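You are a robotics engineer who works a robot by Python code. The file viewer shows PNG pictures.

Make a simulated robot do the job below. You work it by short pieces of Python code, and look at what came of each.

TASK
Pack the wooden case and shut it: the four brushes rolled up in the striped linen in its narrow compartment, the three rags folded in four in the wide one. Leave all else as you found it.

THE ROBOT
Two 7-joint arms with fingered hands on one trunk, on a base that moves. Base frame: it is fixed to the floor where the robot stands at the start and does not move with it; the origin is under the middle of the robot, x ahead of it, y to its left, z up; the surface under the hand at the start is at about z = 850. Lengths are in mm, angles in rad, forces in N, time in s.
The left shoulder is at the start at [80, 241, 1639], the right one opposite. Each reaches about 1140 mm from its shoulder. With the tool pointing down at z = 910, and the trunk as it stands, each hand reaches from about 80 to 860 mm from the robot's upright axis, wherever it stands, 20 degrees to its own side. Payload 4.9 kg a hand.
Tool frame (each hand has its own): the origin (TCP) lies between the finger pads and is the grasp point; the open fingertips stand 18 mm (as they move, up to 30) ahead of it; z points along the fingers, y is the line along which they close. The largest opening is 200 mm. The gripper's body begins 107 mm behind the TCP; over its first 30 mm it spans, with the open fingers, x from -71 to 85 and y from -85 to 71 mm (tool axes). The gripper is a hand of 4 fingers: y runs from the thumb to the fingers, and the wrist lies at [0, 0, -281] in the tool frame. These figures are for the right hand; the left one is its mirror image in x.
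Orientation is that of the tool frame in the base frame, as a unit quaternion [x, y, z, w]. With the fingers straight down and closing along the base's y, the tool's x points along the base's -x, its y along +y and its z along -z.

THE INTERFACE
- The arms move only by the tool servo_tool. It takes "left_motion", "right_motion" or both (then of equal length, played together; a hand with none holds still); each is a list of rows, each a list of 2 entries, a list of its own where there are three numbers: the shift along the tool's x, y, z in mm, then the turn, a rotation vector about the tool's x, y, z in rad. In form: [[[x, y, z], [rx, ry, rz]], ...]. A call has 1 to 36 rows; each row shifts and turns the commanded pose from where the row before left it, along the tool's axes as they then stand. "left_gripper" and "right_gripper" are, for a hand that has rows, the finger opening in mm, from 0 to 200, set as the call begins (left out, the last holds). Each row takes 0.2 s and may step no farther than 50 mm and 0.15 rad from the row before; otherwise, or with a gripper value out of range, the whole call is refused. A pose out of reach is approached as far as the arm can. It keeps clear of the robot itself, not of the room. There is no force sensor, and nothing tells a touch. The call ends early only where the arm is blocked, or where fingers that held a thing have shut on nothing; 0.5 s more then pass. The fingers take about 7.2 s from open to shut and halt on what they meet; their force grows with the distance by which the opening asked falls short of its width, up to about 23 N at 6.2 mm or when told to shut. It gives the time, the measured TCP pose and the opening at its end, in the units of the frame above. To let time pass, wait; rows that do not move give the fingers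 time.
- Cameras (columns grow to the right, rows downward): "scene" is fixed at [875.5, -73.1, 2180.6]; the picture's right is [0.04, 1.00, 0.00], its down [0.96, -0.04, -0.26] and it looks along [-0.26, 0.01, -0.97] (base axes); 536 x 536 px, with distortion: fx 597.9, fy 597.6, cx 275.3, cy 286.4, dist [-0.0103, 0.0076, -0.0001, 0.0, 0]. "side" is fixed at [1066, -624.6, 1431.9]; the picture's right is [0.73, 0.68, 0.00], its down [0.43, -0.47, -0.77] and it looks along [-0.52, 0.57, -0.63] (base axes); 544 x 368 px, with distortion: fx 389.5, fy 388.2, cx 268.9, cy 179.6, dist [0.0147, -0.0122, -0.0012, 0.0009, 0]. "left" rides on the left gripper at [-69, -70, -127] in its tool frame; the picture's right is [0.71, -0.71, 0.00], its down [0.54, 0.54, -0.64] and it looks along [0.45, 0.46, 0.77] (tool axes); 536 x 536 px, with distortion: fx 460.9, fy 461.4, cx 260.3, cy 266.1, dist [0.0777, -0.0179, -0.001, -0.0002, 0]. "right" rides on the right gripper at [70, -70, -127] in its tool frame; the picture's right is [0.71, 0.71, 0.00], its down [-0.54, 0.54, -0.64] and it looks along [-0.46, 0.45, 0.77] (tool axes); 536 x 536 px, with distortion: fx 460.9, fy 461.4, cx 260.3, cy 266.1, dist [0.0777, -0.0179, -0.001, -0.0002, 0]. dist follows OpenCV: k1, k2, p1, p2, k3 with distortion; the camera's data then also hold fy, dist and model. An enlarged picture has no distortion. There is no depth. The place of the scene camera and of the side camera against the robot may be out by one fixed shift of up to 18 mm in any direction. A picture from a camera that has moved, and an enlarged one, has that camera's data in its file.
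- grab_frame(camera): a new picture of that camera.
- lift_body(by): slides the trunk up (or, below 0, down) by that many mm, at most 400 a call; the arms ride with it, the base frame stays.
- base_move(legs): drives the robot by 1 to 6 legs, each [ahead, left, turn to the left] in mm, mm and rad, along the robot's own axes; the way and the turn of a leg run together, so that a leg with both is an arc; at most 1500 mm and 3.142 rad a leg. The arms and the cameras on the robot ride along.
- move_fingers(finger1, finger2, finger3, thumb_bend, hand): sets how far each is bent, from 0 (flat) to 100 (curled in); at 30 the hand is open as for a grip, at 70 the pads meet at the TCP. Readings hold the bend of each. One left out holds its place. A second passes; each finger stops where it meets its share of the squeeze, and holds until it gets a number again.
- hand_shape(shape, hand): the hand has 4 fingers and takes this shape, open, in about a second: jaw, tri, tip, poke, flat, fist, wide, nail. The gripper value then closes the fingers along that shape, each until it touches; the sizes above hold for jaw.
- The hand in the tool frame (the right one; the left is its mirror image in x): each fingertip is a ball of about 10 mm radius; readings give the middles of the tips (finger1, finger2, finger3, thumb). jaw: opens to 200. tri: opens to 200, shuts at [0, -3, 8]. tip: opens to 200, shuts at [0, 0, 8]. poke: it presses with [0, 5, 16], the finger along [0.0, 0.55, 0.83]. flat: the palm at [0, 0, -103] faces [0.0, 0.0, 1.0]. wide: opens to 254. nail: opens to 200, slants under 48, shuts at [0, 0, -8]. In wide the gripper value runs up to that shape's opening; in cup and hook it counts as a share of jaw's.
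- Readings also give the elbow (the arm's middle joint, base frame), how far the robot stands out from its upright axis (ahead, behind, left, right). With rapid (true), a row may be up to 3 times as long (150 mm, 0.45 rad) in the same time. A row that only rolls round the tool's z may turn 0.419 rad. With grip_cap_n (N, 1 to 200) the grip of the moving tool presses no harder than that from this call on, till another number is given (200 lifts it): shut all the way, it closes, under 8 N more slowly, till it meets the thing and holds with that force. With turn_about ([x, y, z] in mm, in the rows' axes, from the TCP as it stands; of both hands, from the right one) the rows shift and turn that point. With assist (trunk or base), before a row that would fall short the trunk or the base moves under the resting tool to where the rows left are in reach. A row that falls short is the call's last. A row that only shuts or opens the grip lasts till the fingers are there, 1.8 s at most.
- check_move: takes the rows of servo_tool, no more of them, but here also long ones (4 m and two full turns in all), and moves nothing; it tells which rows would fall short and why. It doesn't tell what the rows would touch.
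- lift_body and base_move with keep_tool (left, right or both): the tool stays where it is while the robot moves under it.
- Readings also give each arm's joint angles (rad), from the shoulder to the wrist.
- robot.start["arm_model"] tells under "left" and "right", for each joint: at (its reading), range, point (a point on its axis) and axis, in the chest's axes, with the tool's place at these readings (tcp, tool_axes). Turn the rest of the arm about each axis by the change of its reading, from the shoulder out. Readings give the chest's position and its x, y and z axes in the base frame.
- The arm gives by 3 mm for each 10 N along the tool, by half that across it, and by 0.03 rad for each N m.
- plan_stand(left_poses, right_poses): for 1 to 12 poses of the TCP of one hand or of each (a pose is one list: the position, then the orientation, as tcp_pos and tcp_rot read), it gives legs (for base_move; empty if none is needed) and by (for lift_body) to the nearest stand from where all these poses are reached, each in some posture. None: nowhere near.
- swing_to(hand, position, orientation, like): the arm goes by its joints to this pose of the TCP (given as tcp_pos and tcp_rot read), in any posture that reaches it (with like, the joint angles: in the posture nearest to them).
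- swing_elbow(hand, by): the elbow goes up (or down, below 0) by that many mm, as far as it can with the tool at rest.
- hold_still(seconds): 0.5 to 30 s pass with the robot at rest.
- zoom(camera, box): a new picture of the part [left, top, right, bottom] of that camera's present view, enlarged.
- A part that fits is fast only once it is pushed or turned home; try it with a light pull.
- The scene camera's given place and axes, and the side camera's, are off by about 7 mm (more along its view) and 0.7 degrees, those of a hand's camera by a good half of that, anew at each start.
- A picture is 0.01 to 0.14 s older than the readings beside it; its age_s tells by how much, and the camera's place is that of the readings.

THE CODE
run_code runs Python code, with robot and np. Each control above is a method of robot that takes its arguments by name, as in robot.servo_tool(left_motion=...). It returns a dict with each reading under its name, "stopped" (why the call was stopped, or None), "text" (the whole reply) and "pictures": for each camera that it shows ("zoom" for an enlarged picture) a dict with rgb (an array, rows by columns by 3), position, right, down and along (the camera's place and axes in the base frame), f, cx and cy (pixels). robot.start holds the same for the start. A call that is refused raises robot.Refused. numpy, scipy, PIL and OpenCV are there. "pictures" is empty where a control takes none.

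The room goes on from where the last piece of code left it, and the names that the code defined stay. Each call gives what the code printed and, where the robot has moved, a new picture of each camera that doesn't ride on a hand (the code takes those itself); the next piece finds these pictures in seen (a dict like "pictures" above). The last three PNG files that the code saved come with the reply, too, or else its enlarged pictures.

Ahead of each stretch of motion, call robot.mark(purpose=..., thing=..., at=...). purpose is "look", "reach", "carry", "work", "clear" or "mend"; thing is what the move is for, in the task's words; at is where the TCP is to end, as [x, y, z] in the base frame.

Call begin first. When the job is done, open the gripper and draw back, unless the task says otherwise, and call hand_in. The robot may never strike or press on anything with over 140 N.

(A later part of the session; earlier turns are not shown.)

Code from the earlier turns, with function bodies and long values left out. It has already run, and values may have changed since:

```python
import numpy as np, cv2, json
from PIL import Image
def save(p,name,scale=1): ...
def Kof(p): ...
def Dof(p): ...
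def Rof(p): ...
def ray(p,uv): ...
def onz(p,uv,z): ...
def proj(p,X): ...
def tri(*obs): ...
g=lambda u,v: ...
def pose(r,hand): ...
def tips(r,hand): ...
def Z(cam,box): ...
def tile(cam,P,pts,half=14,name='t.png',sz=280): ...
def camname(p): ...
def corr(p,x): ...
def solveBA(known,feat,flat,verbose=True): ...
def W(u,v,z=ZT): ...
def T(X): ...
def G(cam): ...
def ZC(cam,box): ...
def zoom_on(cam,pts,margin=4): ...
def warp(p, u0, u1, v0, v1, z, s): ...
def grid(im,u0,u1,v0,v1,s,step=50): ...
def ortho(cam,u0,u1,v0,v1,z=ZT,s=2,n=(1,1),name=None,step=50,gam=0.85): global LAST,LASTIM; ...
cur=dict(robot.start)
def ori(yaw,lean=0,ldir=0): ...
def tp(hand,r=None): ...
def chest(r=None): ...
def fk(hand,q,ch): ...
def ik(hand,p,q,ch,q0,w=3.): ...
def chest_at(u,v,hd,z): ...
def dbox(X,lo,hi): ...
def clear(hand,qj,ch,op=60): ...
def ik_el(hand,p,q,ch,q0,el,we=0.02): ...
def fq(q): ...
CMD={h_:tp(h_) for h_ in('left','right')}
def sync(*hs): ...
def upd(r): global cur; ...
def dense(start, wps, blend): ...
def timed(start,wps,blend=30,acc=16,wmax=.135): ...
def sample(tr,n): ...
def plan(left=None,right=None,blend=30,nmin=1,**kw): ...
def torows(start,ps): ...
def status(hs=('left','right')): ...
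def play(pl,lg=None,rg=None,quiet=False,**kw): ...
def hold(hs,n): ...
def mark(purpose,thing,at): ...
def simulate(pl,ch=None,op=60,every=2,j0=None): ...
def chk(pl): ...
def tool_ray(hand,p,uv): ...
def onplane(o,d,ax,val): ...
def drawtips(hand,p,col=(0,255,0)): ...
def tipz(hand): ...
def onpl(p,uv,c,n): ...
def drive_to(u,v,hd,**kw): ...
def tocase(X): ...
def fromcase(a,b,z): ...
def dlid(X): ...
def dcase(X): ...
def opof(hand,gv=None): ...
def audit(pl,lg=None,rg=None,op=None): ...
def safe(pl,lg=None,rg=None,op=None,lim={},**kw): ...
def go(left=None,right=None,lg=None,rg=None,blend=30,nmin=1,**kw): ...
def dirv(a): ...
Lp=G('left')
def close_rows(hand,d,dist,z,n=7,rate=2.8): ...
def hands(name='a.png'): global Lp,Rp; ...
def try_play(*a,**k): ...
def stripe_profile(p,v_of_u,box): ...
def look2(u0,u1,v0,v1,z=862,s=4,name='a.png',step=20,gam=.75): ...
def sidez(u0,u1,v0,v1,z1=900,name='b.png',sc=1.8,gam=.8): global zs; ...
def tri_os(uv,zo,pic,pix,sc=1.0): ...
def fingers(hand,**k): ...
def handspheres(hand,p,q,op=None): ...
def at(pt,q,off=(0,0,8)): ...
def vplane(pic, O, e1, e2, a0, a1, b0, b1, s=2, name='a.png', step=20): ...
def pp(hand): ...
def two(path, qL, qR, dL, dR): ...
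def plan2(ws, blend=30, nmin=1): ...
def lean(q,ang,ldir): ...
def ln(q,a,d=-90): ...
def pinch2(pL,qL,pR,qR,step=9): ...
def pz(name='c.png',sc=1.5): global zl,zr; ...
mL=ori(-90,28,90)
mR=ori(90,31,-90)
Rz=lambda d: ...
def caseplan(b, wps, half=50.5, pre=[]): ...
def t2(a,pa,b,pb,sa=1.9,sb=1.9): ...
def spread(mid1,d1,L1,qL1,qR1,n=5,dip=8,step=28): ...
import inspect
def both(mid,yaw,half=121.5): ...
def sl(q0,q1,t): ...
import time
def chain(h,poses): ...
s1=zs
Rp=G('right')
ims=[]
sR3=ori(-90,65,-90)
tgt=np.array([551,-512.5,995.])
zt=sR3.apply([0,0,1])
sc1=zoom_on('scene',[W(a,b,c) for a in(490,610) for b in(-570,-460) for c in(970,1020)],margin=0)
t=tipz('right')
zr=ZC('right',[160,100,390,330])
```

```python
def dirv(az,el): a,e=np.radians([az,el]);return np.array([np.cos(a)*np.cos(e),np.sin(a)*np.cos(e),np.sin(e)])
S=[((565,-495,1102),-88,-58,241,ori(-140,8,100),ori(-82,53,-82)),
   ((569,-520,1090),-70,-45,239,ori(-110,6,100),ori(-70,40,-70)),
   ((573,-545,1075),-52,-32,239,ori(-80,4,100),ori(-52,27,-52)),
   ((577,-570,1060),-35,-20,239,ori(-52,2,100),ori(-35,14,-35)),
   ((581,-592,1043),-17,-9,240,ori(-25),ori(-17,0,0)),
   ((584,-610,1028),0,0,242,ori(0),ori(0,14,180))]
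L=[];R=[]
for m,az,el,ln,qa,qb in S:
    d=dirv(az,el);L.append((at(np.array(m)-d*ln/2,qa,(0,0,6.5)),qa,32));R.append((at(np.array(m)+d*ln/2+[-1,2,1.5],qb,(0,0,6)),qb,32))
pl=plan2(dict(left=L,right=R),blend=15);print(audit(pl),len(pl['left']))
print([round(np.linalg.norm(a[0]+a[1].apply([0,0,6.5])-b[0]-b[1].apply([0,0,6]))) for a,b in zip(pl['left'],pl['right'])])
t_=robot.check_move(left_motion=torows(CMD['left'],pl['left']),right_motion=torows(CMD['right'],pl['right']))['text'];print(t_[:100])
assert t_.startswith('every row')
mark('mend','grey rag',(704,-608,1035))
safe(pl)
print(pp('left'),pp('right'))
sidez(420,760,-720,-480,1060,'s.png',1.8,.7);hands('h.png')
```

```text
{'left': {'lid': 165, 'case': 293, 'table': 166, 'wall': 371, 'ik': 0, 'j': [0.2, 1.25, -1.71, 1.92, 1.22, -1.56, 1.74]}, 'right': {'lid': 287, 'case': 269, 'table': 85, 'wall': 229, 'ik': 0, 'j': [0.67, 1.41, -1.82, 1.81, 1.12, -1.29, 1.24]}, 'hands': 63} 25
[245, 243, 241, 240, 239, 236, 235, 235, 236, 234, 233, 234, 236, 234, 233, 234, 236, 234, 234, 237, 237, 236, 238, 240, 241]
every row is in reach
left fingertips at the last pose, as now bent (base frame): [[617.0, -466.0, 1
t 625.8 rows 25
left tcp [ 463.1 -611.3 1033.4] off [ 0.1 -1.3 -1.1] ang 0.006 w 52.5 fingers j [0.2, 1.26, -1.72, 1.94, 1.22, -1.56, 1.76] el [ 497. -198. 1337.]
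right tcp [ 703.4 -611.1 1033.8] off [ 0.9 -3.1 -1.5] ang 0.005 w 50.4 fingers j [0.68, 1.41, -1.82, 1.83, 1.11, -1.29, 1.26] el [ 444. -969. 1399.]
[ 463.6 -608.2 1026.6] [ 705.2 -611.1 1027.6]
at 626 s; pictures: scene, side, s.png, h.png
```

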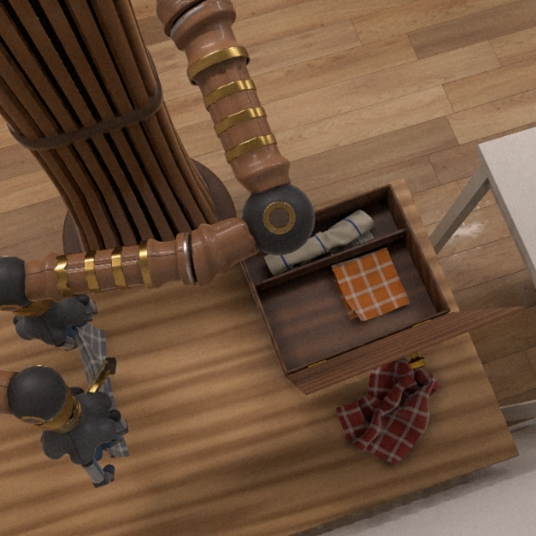

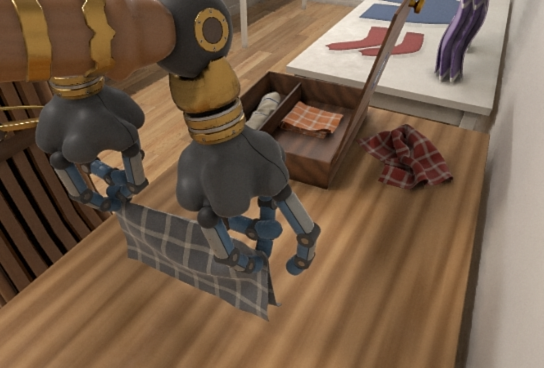

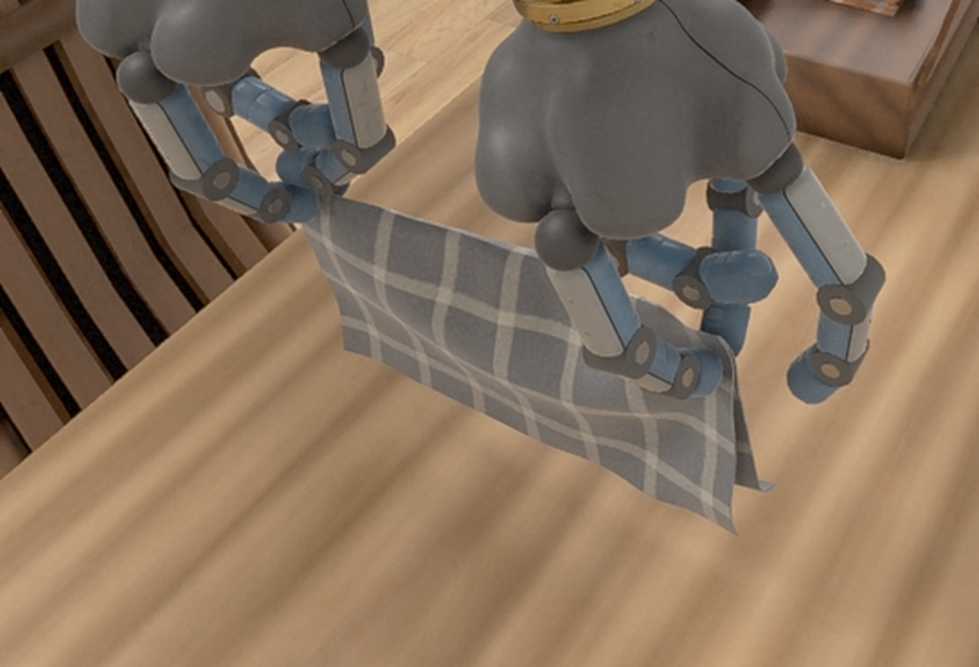

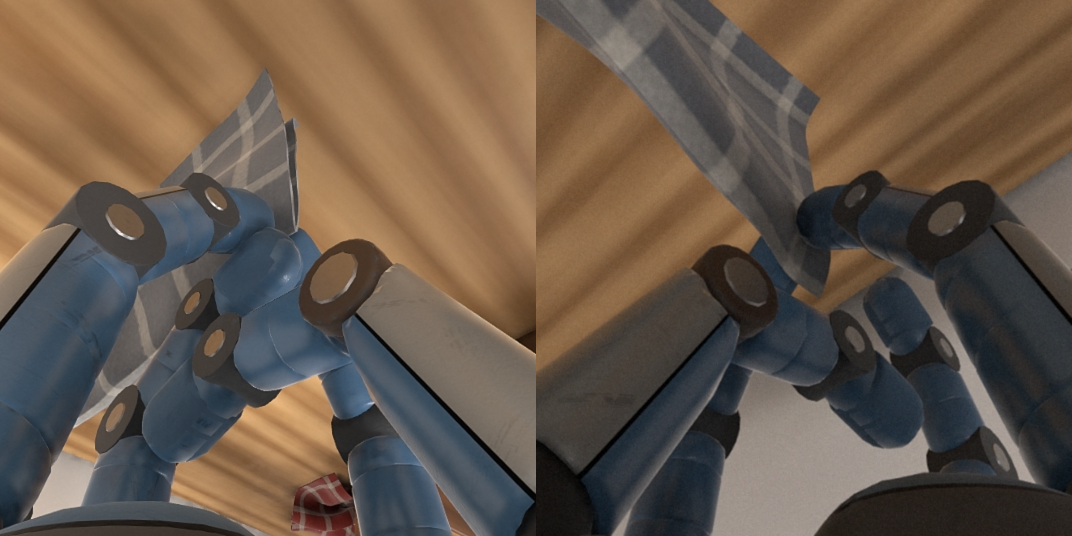

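```python
def fpose(mid,psi,ln=242,lr=14,lu=0):
    d=dirv(psi,0);qa=lean(ori(psi),lu,0);qb=lean(ori(psi,lr,180+psi),lu,0)
    return (at(np.array(mid)-d*ln/2,qa,(0,0,6.5)),qa),(at(np.array(mid)+d*ln/2+[-1,2,1.5],qb,(0,0,6)),qb)
def fplan(S,blend=20):
    L=[];R=[]
    for m,psi,s,k in S:
        a,b=fpose(m,psi,**k);L.append((*a,s));R.append((*b,s))
    return plan2(dict(left=L,right=R),blend=blend)
def chk(pl):
    t_=robot.check_move(**{h+'_motion':torows(CMD[h],ps[:36]) for h,ps in pl.items()})['text'];print(t_.split('\nleft fingertips')[0].split('\nright fingertips')[0][:700]);return t_.startswith('every row')
S1=[((500,-650,1025),-22,40,dict(lr=8)),((420,-685,1020),-45,40,dict(lr=4)),((345,-710,1015),-68,40,dict(lr=0)),((280,-725,1005),-90,35,dict(lr=0)),((275,-725,955),-90,25,dict(lr=0))]
pl=fplan(S1);print(audit(pl),len(pl['left']));chk(pl)
print({k:v for k,v in cur.items() if 'stand' in k or 'chest' in k})
ortho('scene',200,500,-900,-400,z=851,s=1.6,name='o.png',step=50,gam=.7)
sidez(660,760,-660,-550,1000,'s.png',1.6,.7)
```

```text
{'left': {'lid': 213, 'case': 320, 'table': 94, 'wall': 447, 'ik': 0, 'j': [0.01, 1.31, -2.03, 2.17, 1.09, -1.36, 0.7]}, 'right': {'lid': 305, 'case': 339, 'table': 95, 'wall': 240, 'ik': 17, 'j': [1.83, 1.29, -2.33, 2.55, 0.78, -1.43, 2.46]}, 'hands': 62} 17
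right hand would fall short: row 14 (row 14: joint 4 at its end (1 is at the shoulder); short by 34.0 mm and 0.105 rad; another posture of the arm reaches the last pose; with assist the robot looks for a place from which the rows are in reach)
{'stands out': [790.0, 300.0, 350.0, 560.0], 'chest position': [136.0, -467.1, 1480.1], 'chest axes': [[0.9602, 0.2792, -0.005], [-0.2792, 0.9602, 0.0011], [0.0051, 0.0003, 1.0]]}
at 627 s; pictures: scene, side, o.png, s.png
```

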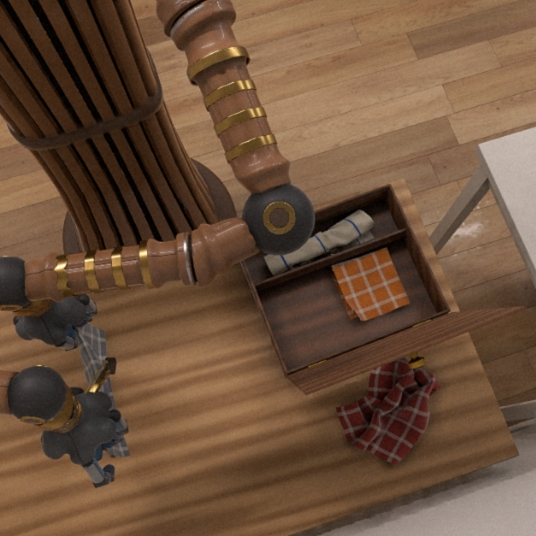

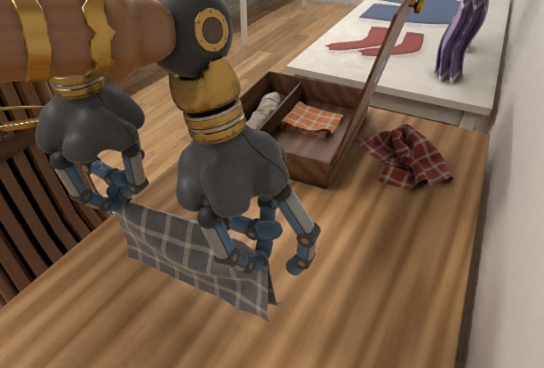

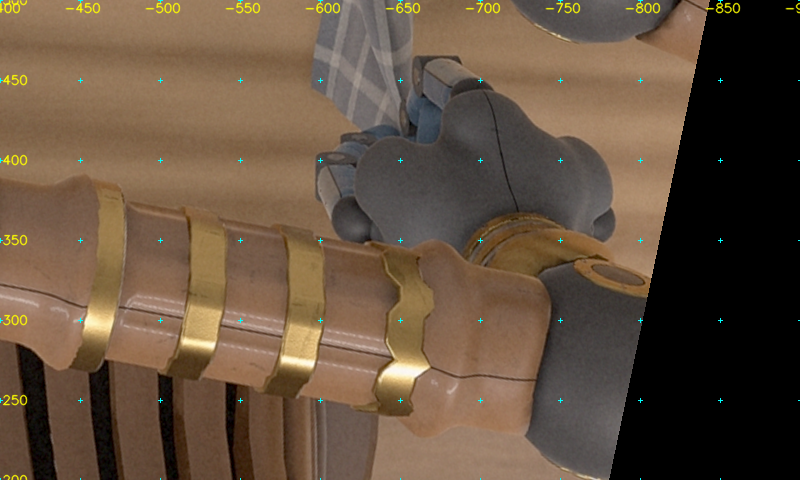

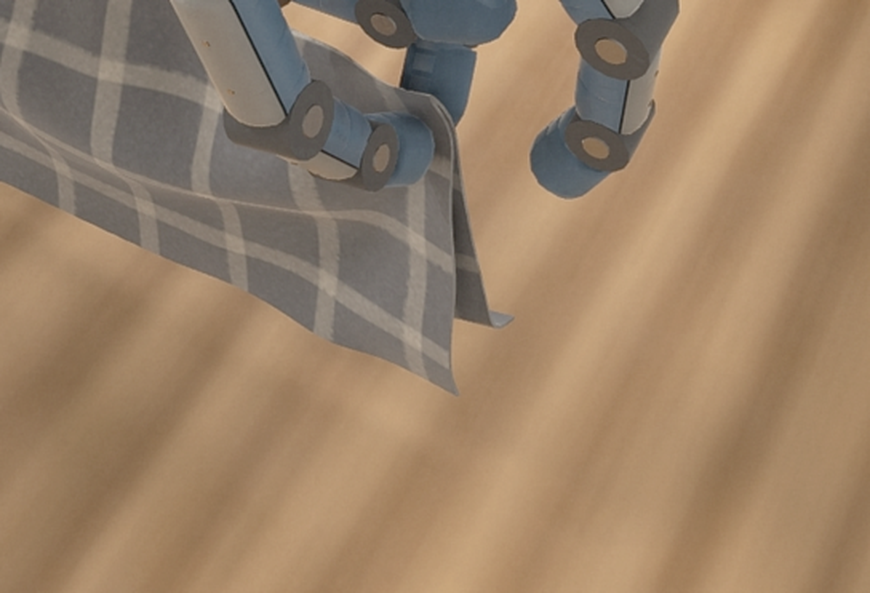

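```python
def fpose(mid,psi,ln=242,lr=14,lu=0):
    d=dirv(psi,0);qa=lean(ori(psi),lu,psi+90);qb=lean(ori(psi,lr,180+psi),lu,psi+90)
    return (at(np.array(mid)-d*ln/2,qa,(0,0,6.5)),qa),(at(np.array(mid)+d*ln/2+[-1,2,1.5],qb,(0,0,6)),qb)
S1=[((500,-650,1020),-22,40,dict(lr=10,lu=6)),((420,-685,1012),-45,40,dict(lr=6,lu=13)),((345,-710,1005),-68,40,dict(lr=3,lu=20)),((280,-725,998),-90,35,dict(lr=0,lu=24)),((275,-725,955),-90,25,dict(lr=0,lu=24))]
pl=fplan(S1);print(audit(pl),len(pl['left']));ok=chk(pl)
S2=[((385,-725,935),-90,25,dict(lr=0,lu=24))]+[((385+200*np.cos(np.radians(p)),-525+200*np.sin(np.radians(p)),935-12*(p+90)/90),p,32,dict(lr=14*(p+90)/90,lu=24-10*(p+90)/90)) for p in(-75,-60,-45,-30,-15,0)]+[((585,-490,895),0,20,dict(lr=14,lu=12)),((585,-462,874),0,15,dict(lr=14,lu=10))]
pl2=fplan(S1+S2);print(audit(pl2),len(pl2['left']));chk(pl2)
ortho('side',250,450,-900,-500,z=851,s=2,name='o.png',step=50,gam=.7)
```

```text
{'left': {'lid': 213, 'case': 307, 'table': 88, 'wall': 461, 'ik': 0, 'j': [0.18, 1.18, -1.91, 1.96, 1.48, -1.32, 0.23]}, 'right': {'lid': 305, 'case': 338, 'table': 93, 'wall': 240, 'ik': 0, 'j': [1.53, 1.29, -2.18, 2.31, 1.28, -1.6, 2.48]}, 'hands': 62} 17
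every row is in reach
{'left': {'lid': 213, 'case': 129, 'table': 10, 'wall': 453, 'ik': 0, 'j': [0.73, 1.07, -2.04, 2.01, 0.93, -1.24, 1.45]}, 'right': {'lid': 123, 'case': 116, 'table': 14, 'wall': 231, 'ik': 0, 'j': [0.18, 1.25, -1.93, 1.36, 1.01, -1.28, 1.38]}, 'hands': 62} 41
every row is in reach
at 627 s; pictures: scene, side, o.png
```

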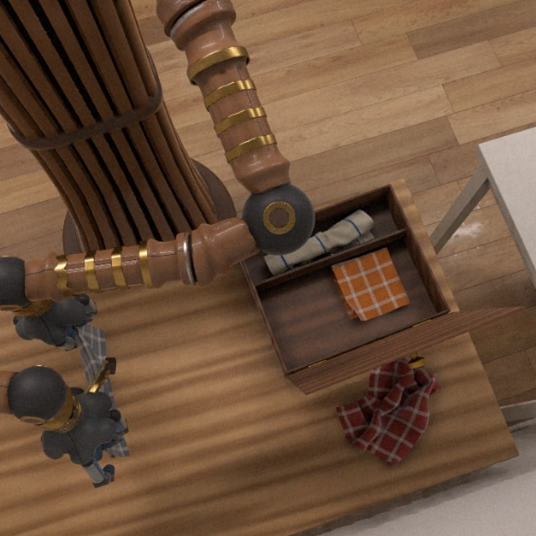

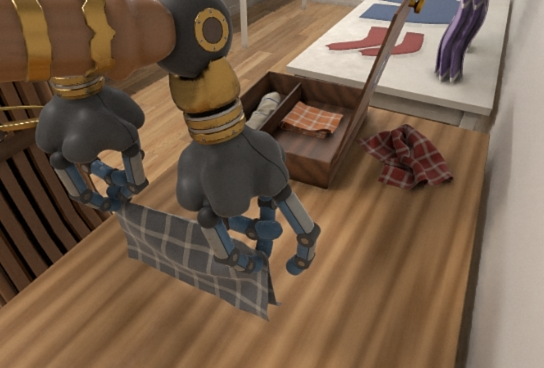

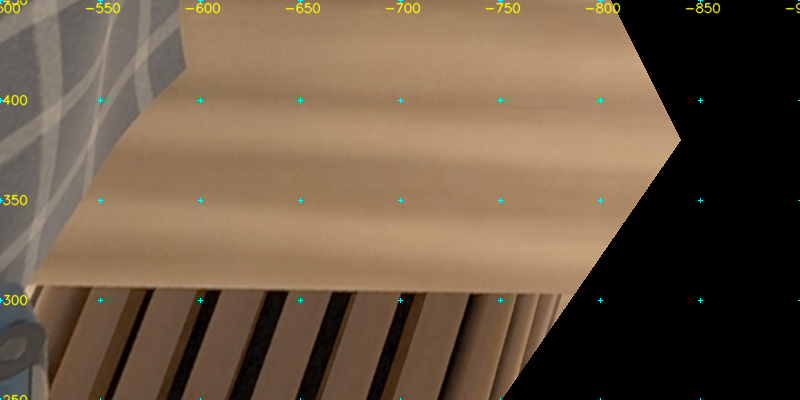

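```python
S1=[((500,-640,1020),-22,40,dict(lr=10,lu=6)),((420,-668,1012),-45,40,dict(lr=6,lu=13)),((340,-690,1005),-68,40,dict(lr=3,lu=21)),((268,-700,998),-90,35,dict(lr=0,lu=26)),((266,-700,955),-90,25,dict(lr=0,lu=26))]
pl=fplan(S1);print(audit(pl),len(pl['left']));assert chk(pl)
mark('mend','grey rag',(268,-819,962))
safe(pl)
sidez(230,400,-820,-560,1000,'s.png',1.8,.7);hands('h.png')
```

```text
{'left': {'lid': 213, 'case': 290, 'table': 88, 'wall': 461, 'ik': 0, 'j': [0.24, 1.17, -1.95, 2.0, 1.5, -1.31, 0.21]}, 'right': {'lid': 304, 'case': 337, 'table': 92, 'wall': 241, 'ik': 0, 'j': [1.48, 1.27, -2.19, 2.32, 1.3, -1.61, 2.55]}, 'hands': 62} 17
every row is in reach
t 631.2 rows 17
left tcp [ 270.5 -579.5  960.2] off [ 1.7 -0.5 -0.6] ang 0.005 w 52.1 fingers j [0.24, 1.19, -1.96, 2.01, 1.5, -1.29, 0.22] el [ 480. -181. 1299.]
right tcp [ 267.8 -819.2  961. ] off [ 0.1 -0.2 -0.9] ang 0.005 w 50.8 fingers j [1.48, 1.25, -2.19, 2.32, 1.28, -1.64, 2.56] el [  146. -1138.  1317.]
at 632 s; pictures: scene, side, s.png, h.png
```

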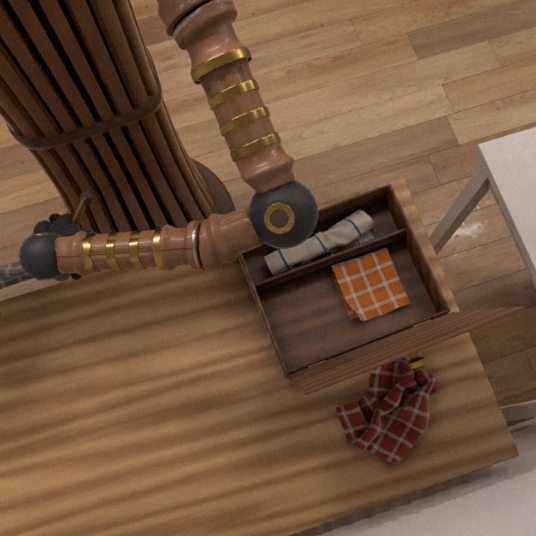

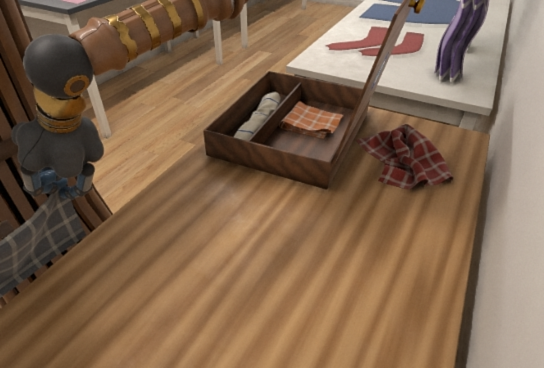

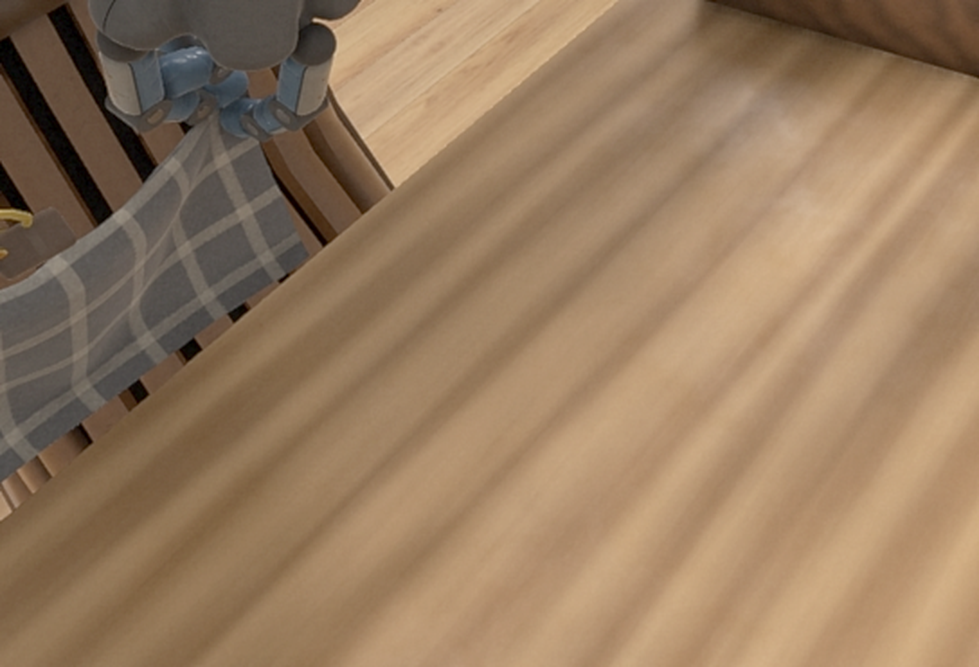

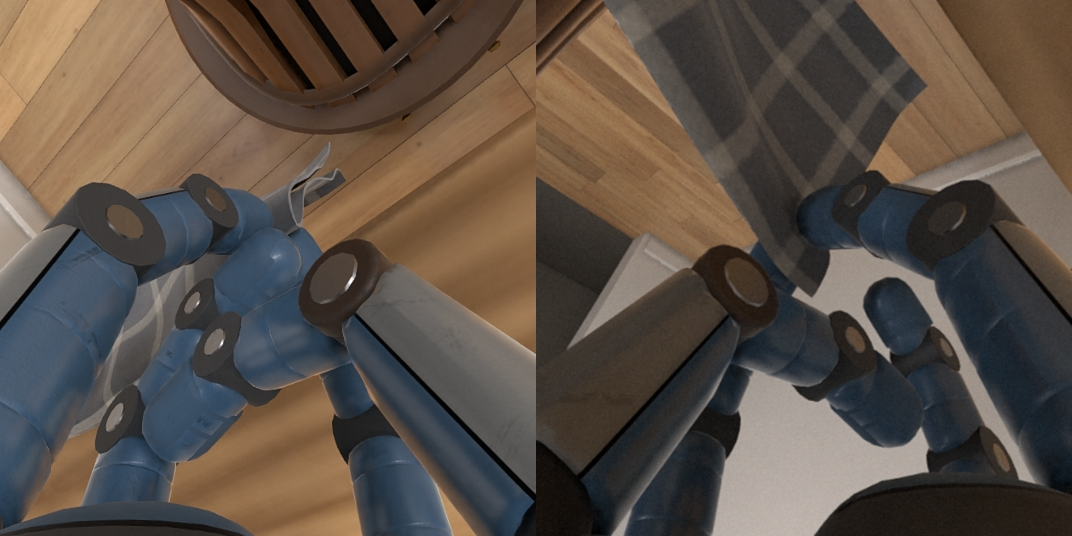

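```python
S2=[((280,-700,930),-90,22,dict(lr=0,lu=26)),((385,-700,912),-90,25,dict(lr=0,lu=26))]+[((385+200*np.cos(np.radians(p)),-500+200*np.sin(np.radians(p)),912+10*min(1,(p+90)/45)),p,30,dict(lr=14*(p+90)/90,lu=26-12*(p+90)/90)) for p in(-75,-60,-45,-30,-15,0)]+[((585,-470,898),0,20,dict(lr=14,lu=12)),((585,-436,875),0,15,dict(lr=14,lu=10))]
pl=fplan(S2);print(audit(pl),len(pl['left']));assert chk(pl)
mark('work','grey rag',(705,-434,882))
safe(pl)
sidez(420,760,-620,-400,900,'s.png',1.8,.7);hands('h.png');sidez(670,750,-590,-480,860,'s2.png',1.5,.6)
```

```text
{'left': {'lid': 213, 'case': 104, 'table': 11, 'wall': 447, 'ik': 0, 'j': [0.78, 1.1, -2.08, 2.02, 0.95, -1.21, 1.42]}, 'right': {'lid': 98, 'case': 93, 'table': 14, 'wall': 231, 'ik': 0, 'j': [0.12, 1.24, -1.91, 1.3, 1.02, -1.28, 1.37]}, 'hands': 62} 28
every row is in reach
t 638.6 rows 28
left tcp [ 465.5 -435.9  880.7] off [ 1.5 -1.  -0.7] ang 0.005 w 52.5 fingers j [0.76, 1.12, -2.09, 2.04, 0.94, -1.19, 1.46] el [ 383.    4. 1269.]
right tcp [ 705.6 -435.8  880.8] off [ 2.1 -2.8 -1.4] ang 0.006 w 51.7 fingers j [0.14, 1.23, -1.9, 1.32, 1.0, -1.3, 1.38] el [ 493. -743. 1317.]
at 640 s; pictures: scene, side, s.png, h.png, s2.png
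```

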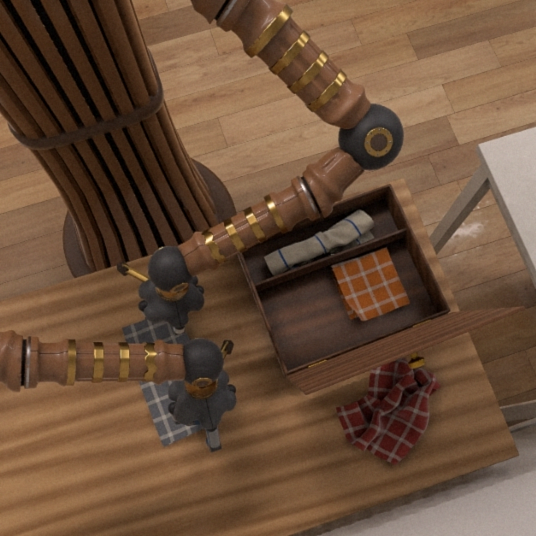

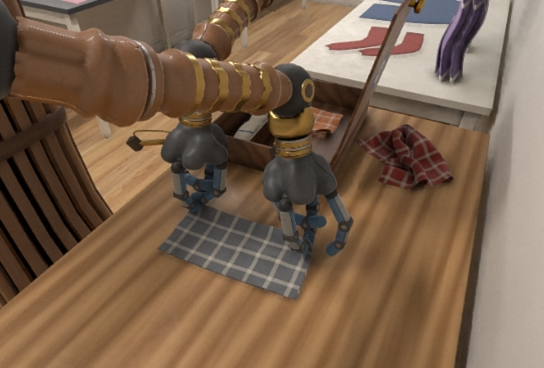

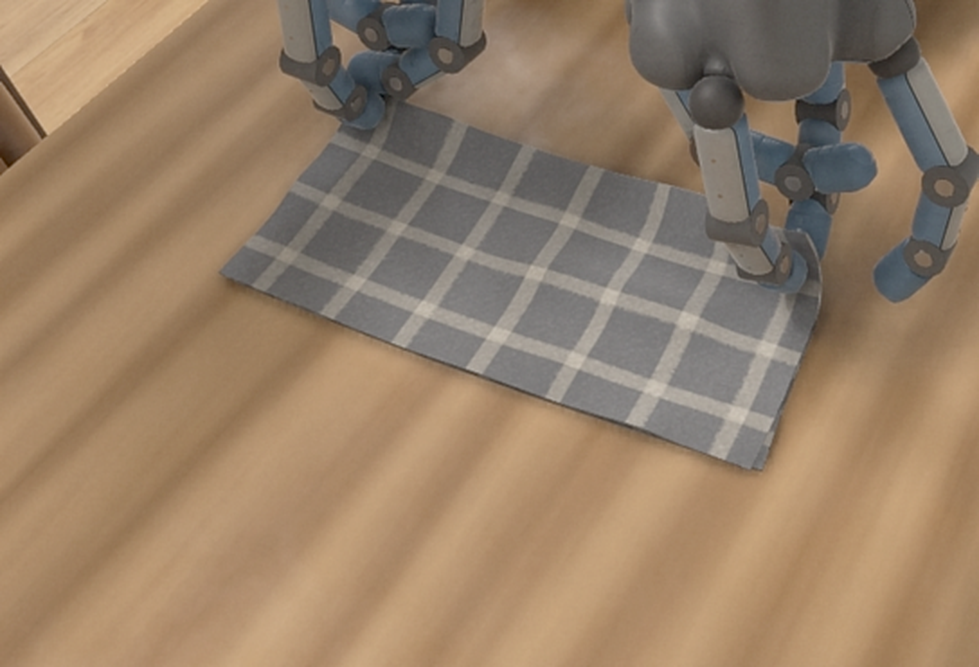

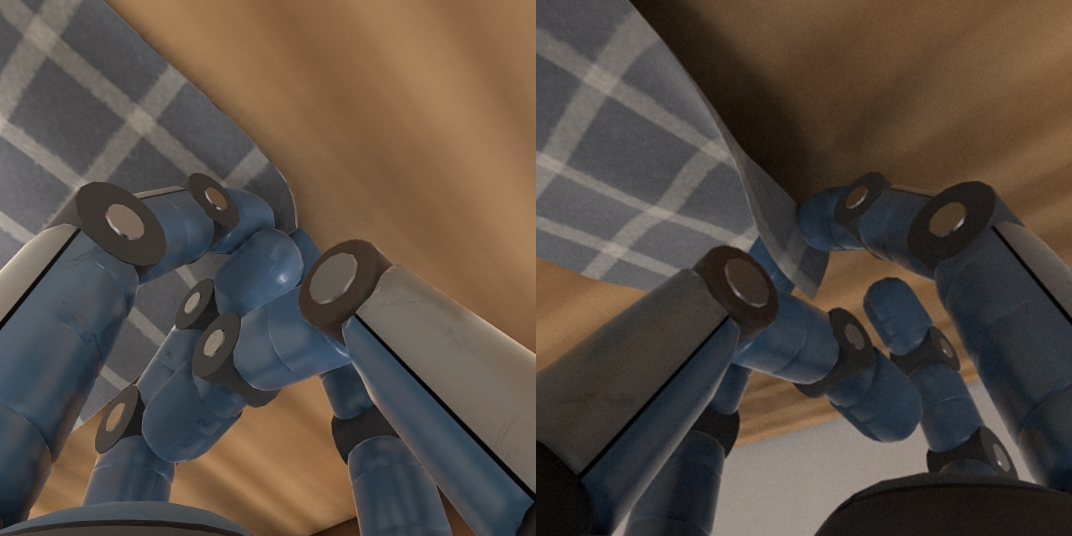

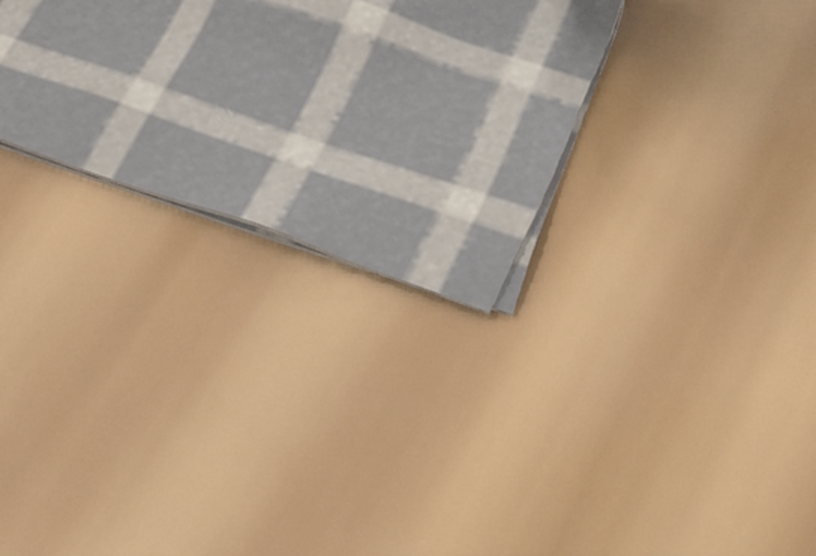

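```python
mark('clear','grey rag',(705,-430,905))
fingers('left',finger1=62,finger3=62);fingers('right',finger1=60,finger3=60)
sidez(420,760,-600,-400,900,'s.png',1.8,.7);hands('h.png')
```

```text
left 641.2 [[-27.6, 0.1, 7.7], [0.2, -2.5, -10.3], [28.2, 0.5, 8.3], [0.5, 32.6, -52.7]] [63.0, 79.0, 62.0, 100.0] None
right 642.6 [[27.9, 0.3, 7.9], [-0.2, 49.2, 7.8], [-28.3, -0.4, 6.8], [-0.1, 35.5, -48.5]] [63.0, 54.0, 63.0, 100.0] None
at 643 s; pictures: scene, side, s.png, h.png
```

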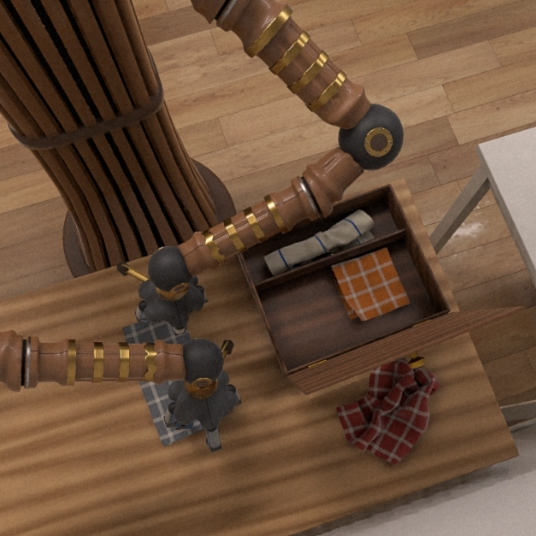

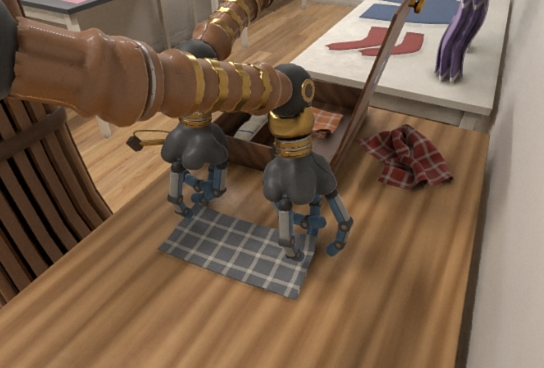

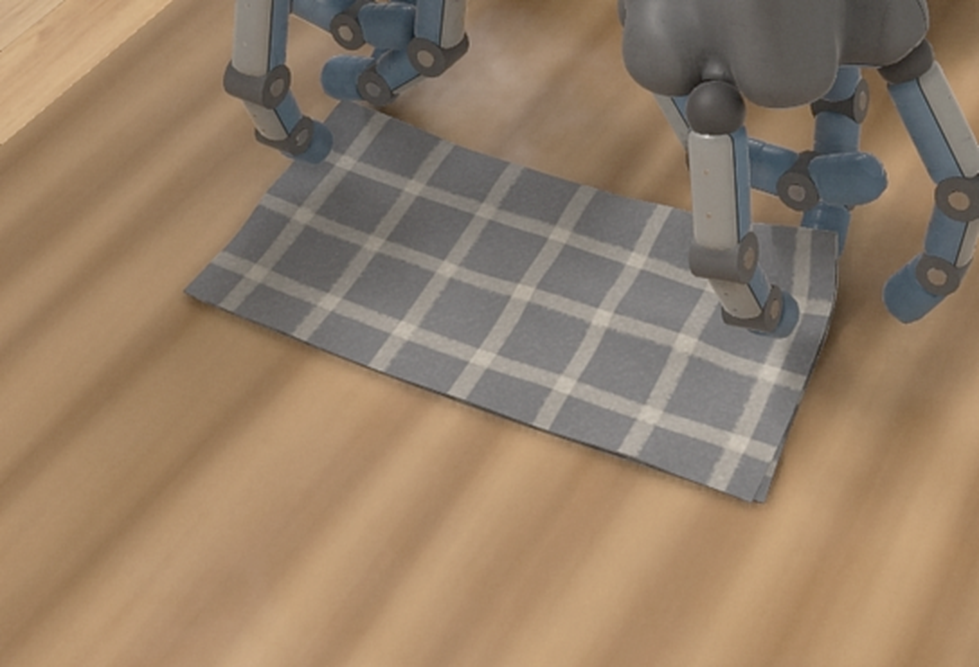

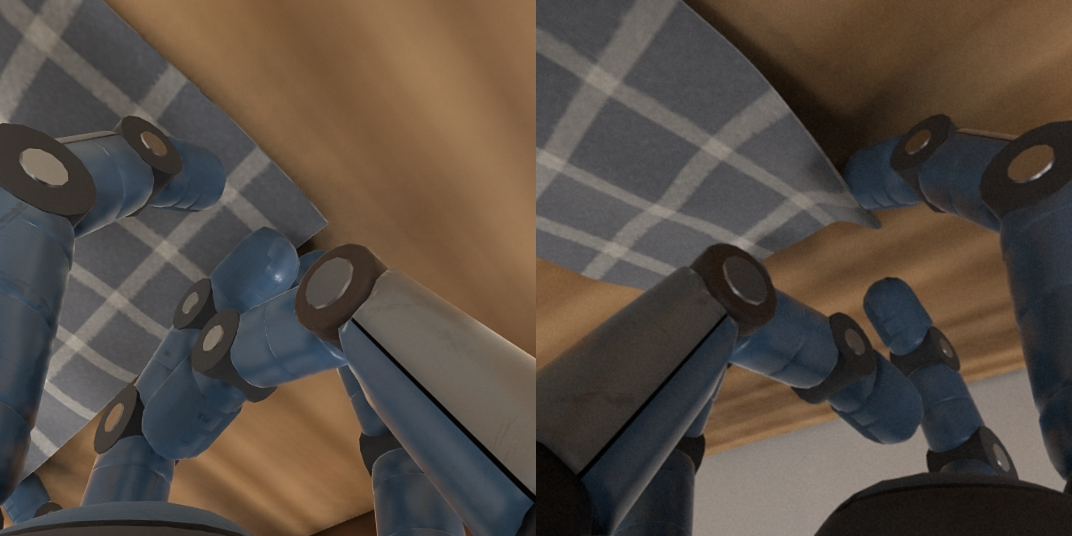

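```python
qa,qb=CMD['left'][1],CMD['right'][1]
mL5=Rz(4)*mL;mR5=Rz(4)*mR
L=[(at((463,-428,880),qa),qa,14),(at((465,-425,905),qa),qa,25),(at((500,-405,925),sl(qa,mL5,.5)),sl(qa,mL5,.5),40),(at((578,-420,902),mL5),mL5,35)]
R=[(at((708,-412,880),qb),qb,14),(at((715,-415,915),qb),qb,25),(at((680,-545,928),sl(qb,mR5,.5)),sl(qb,mR5,.5),40),(at((588,-562,902),mR5),mR5,35)]
pl=plan2(dict(left=L,right=R));a=audit(pl);print(a,len(pl['left']))
mark('reach','grey rag',(588,-566,909))
safe(pl)
ortho('scene',420,760,-640,-360,z=855,s=2.5,name='o.png',step=20,gam=.7)
hands('h.png')
a=ortho(Lp,500,660,-510,-390,z=855,s=4.5,step=10,gam=.7);b=ortho(Rp,500,660,-600,-480,z=855,s=4.5,step=10,gam=.7)
Image.fromarray(np.hstack([a,b])).save('o2.png');sidez(420,760,-600,-400,900,'s.png',1.8,.7)
```

```text
{'left': {'lid': 95, 'case': 63, 'table': 10, 'wall': 352, 'ik': 0, 'j': [0.7, 1.45, -2.24, 1.83, 1.46, -0.51, -0.41]}, 'right': {'lid': 77, 'case': 83, 'table': 13, 'wall': 224, 'ik': 0, 'j': [0.81, 1.34, -2.13, 1.74, 1.67, -0.65, -0.86]}, 'hands': 22} 17
t 647.5 rows 17
left tcp [ 578.6 -417.2  908.7] off [ 0.9 -0.9 -0.4] ang 0.004 w 60.3 fingers j [0.72, 1.44, -2.23, 1.84, 1.43, -0.52, -0.39] el [ 426.   23. 1399.]
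right tcp [ 589.5 -568.6  907.7] off [ 1.2 -2.5 -1.2] ang 0.006 w 59.6 fingers j [0.78, 1.39, -2.18, 1.76, 1.69, -0.59, -0.83] el [  409. -1008.  1377.]
at 648 s; pictures: scene, side, h.png, o2.png, s.png
```

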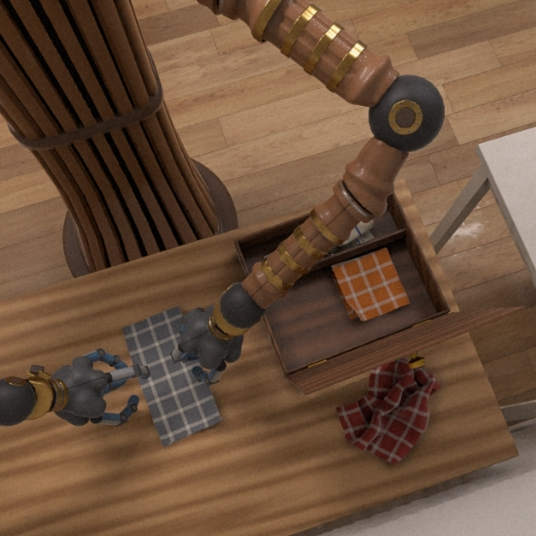

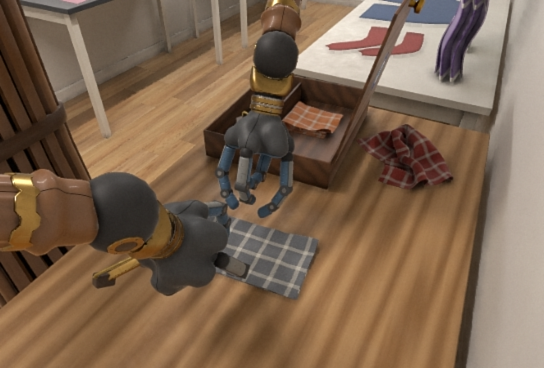

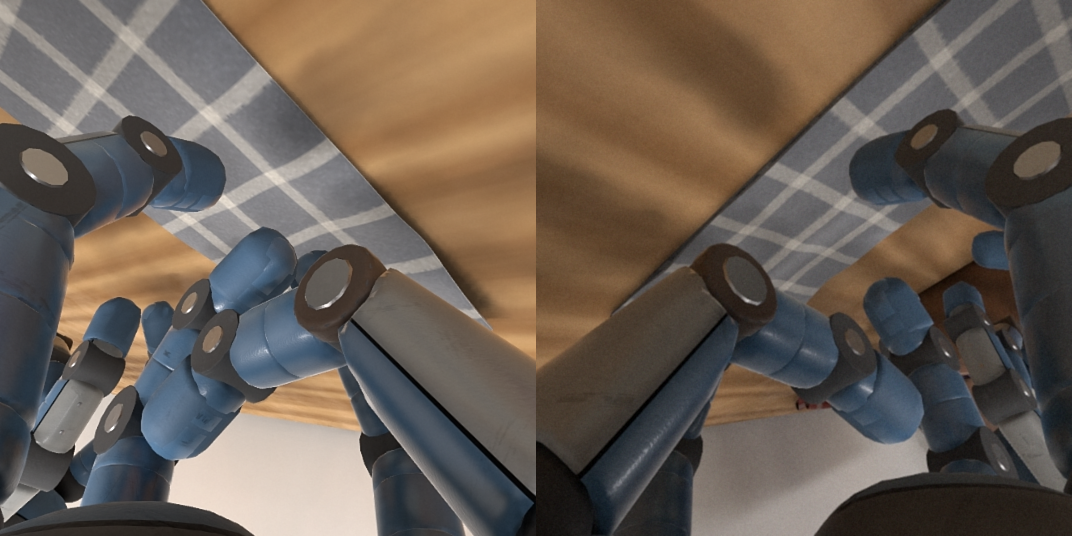

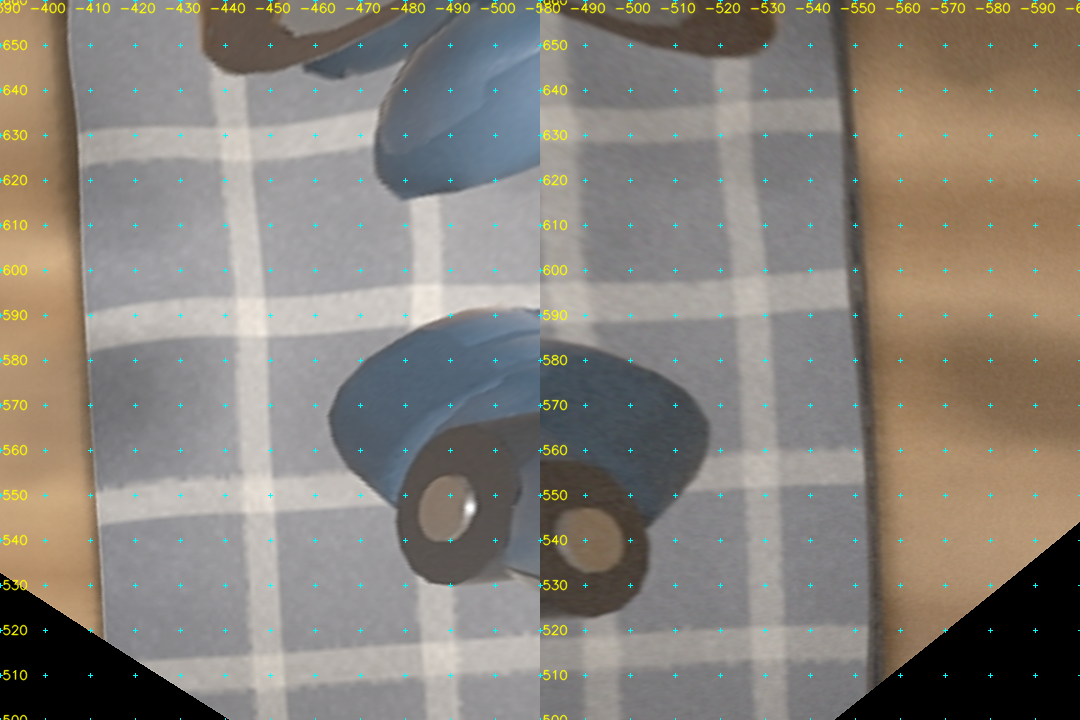

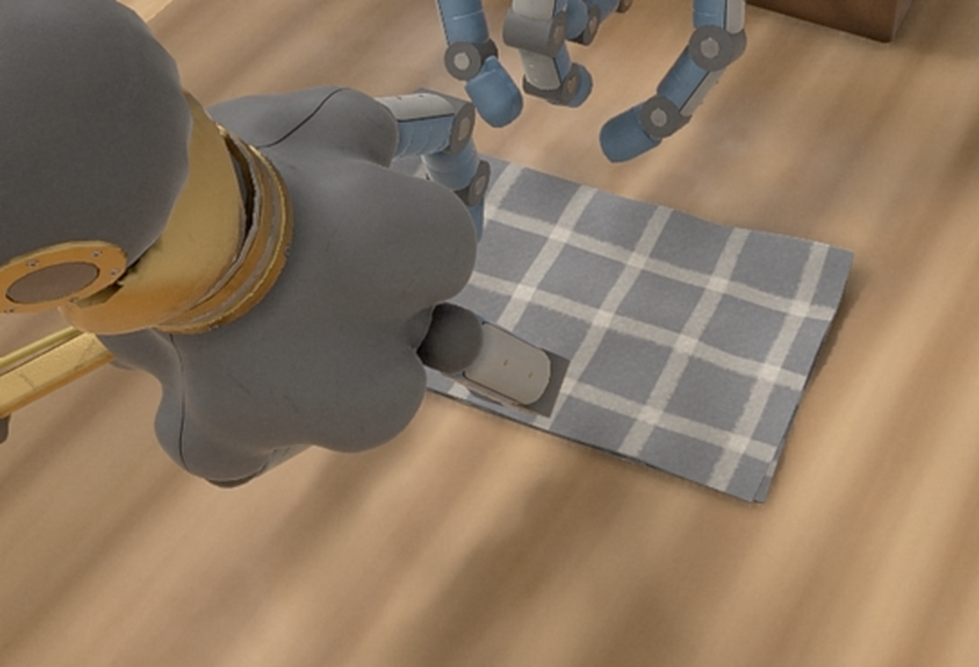

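```python
o=ortho('scene',420,760,-600,-360,z=855,s=2.5,name='o.png',step=20,gam=.7)
pL=np.array([583.5,-422.6,861.5]);pR=np.array([590,-528.5,863.3])
pl=plan2(dict(left=[(at(pL+[0,0,14],mL5),mL5,18),(at(pL,mL5),mL5,8)],right=[(at(pR+[0,0,20],mR5),mR5,18),(at(pR+[0,0,12],mR5),mR5,8)]),blend=8);print(audit(pl))
mark('reach','grey rag',at(pL,mL5))
safe(pl,lim=dict(hands=4))
print(tipz('left')[[0,2]],tipz('right')[[0,2]])
fingers('left',finger1=74,finger3=74)
t=tipz('left');print(np.linalg.norm(t[0]-t[2]),pp('left'))
pz('pz.png');Rp=G('right');ortho(Rp,520,660,-590,-480,z=856,s=5,step=10,gam=.7,name='o2.png')
```

```text
{'left': {'lid': 86, 'case': 39, 'table': 0, 'wall': 347, 'ik': 0, 'j': [0.69, 1.37, -2.25, 1.74, 1.46, -0.5, -0.47]}, 'right': {'lid': 246, 'case': 225, 'table': 15, 'wall': 333, 'ik': 0, 'j': [0.71, 1.33, -2.18, 1.68, 1.67, -0.58, -0.82]}, 'hands': 12}
t 649.0 rows 5
left tcp [ 584.1 -419.   869.8] off [ 0.9 -0.2  1.2] ang 0.004 w 59.6 fingers j [0.7, 1.38, -2.25, 1.76, 1.44, -0.5, -0.44] el [ 426.   12. 1369.]
right tcp [ 591.5 -535.5  880.8] off [ 1.2 -2.9 -1.4] ang 0.007 w 59.6 fingers j [0.7, 1.35, -2.19, 1.7, 1.66, -0.56, -0.79] el [ 426. -977. 1358.]
[[ 555.6 -425.4  863. ]
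 [ 614.4 -421.1  863.2]] [[ 556.8 -533.9  873.4]
 [ 626.1 -529.4  874.2]]
left 650.3 [[-11.0, 0.6, 6.2], [0.0, -2.5, -9.6], [10.3, 0.1, 5.9], [0.5, 32.6, -52.7]] [70.0, 78.0, 71.0, 100.0] None
21.30797972591492 [ 583.6 -422.8  863.3]
at 650 s; pictures: scene, side, o.png, pz.png, o2.png
```

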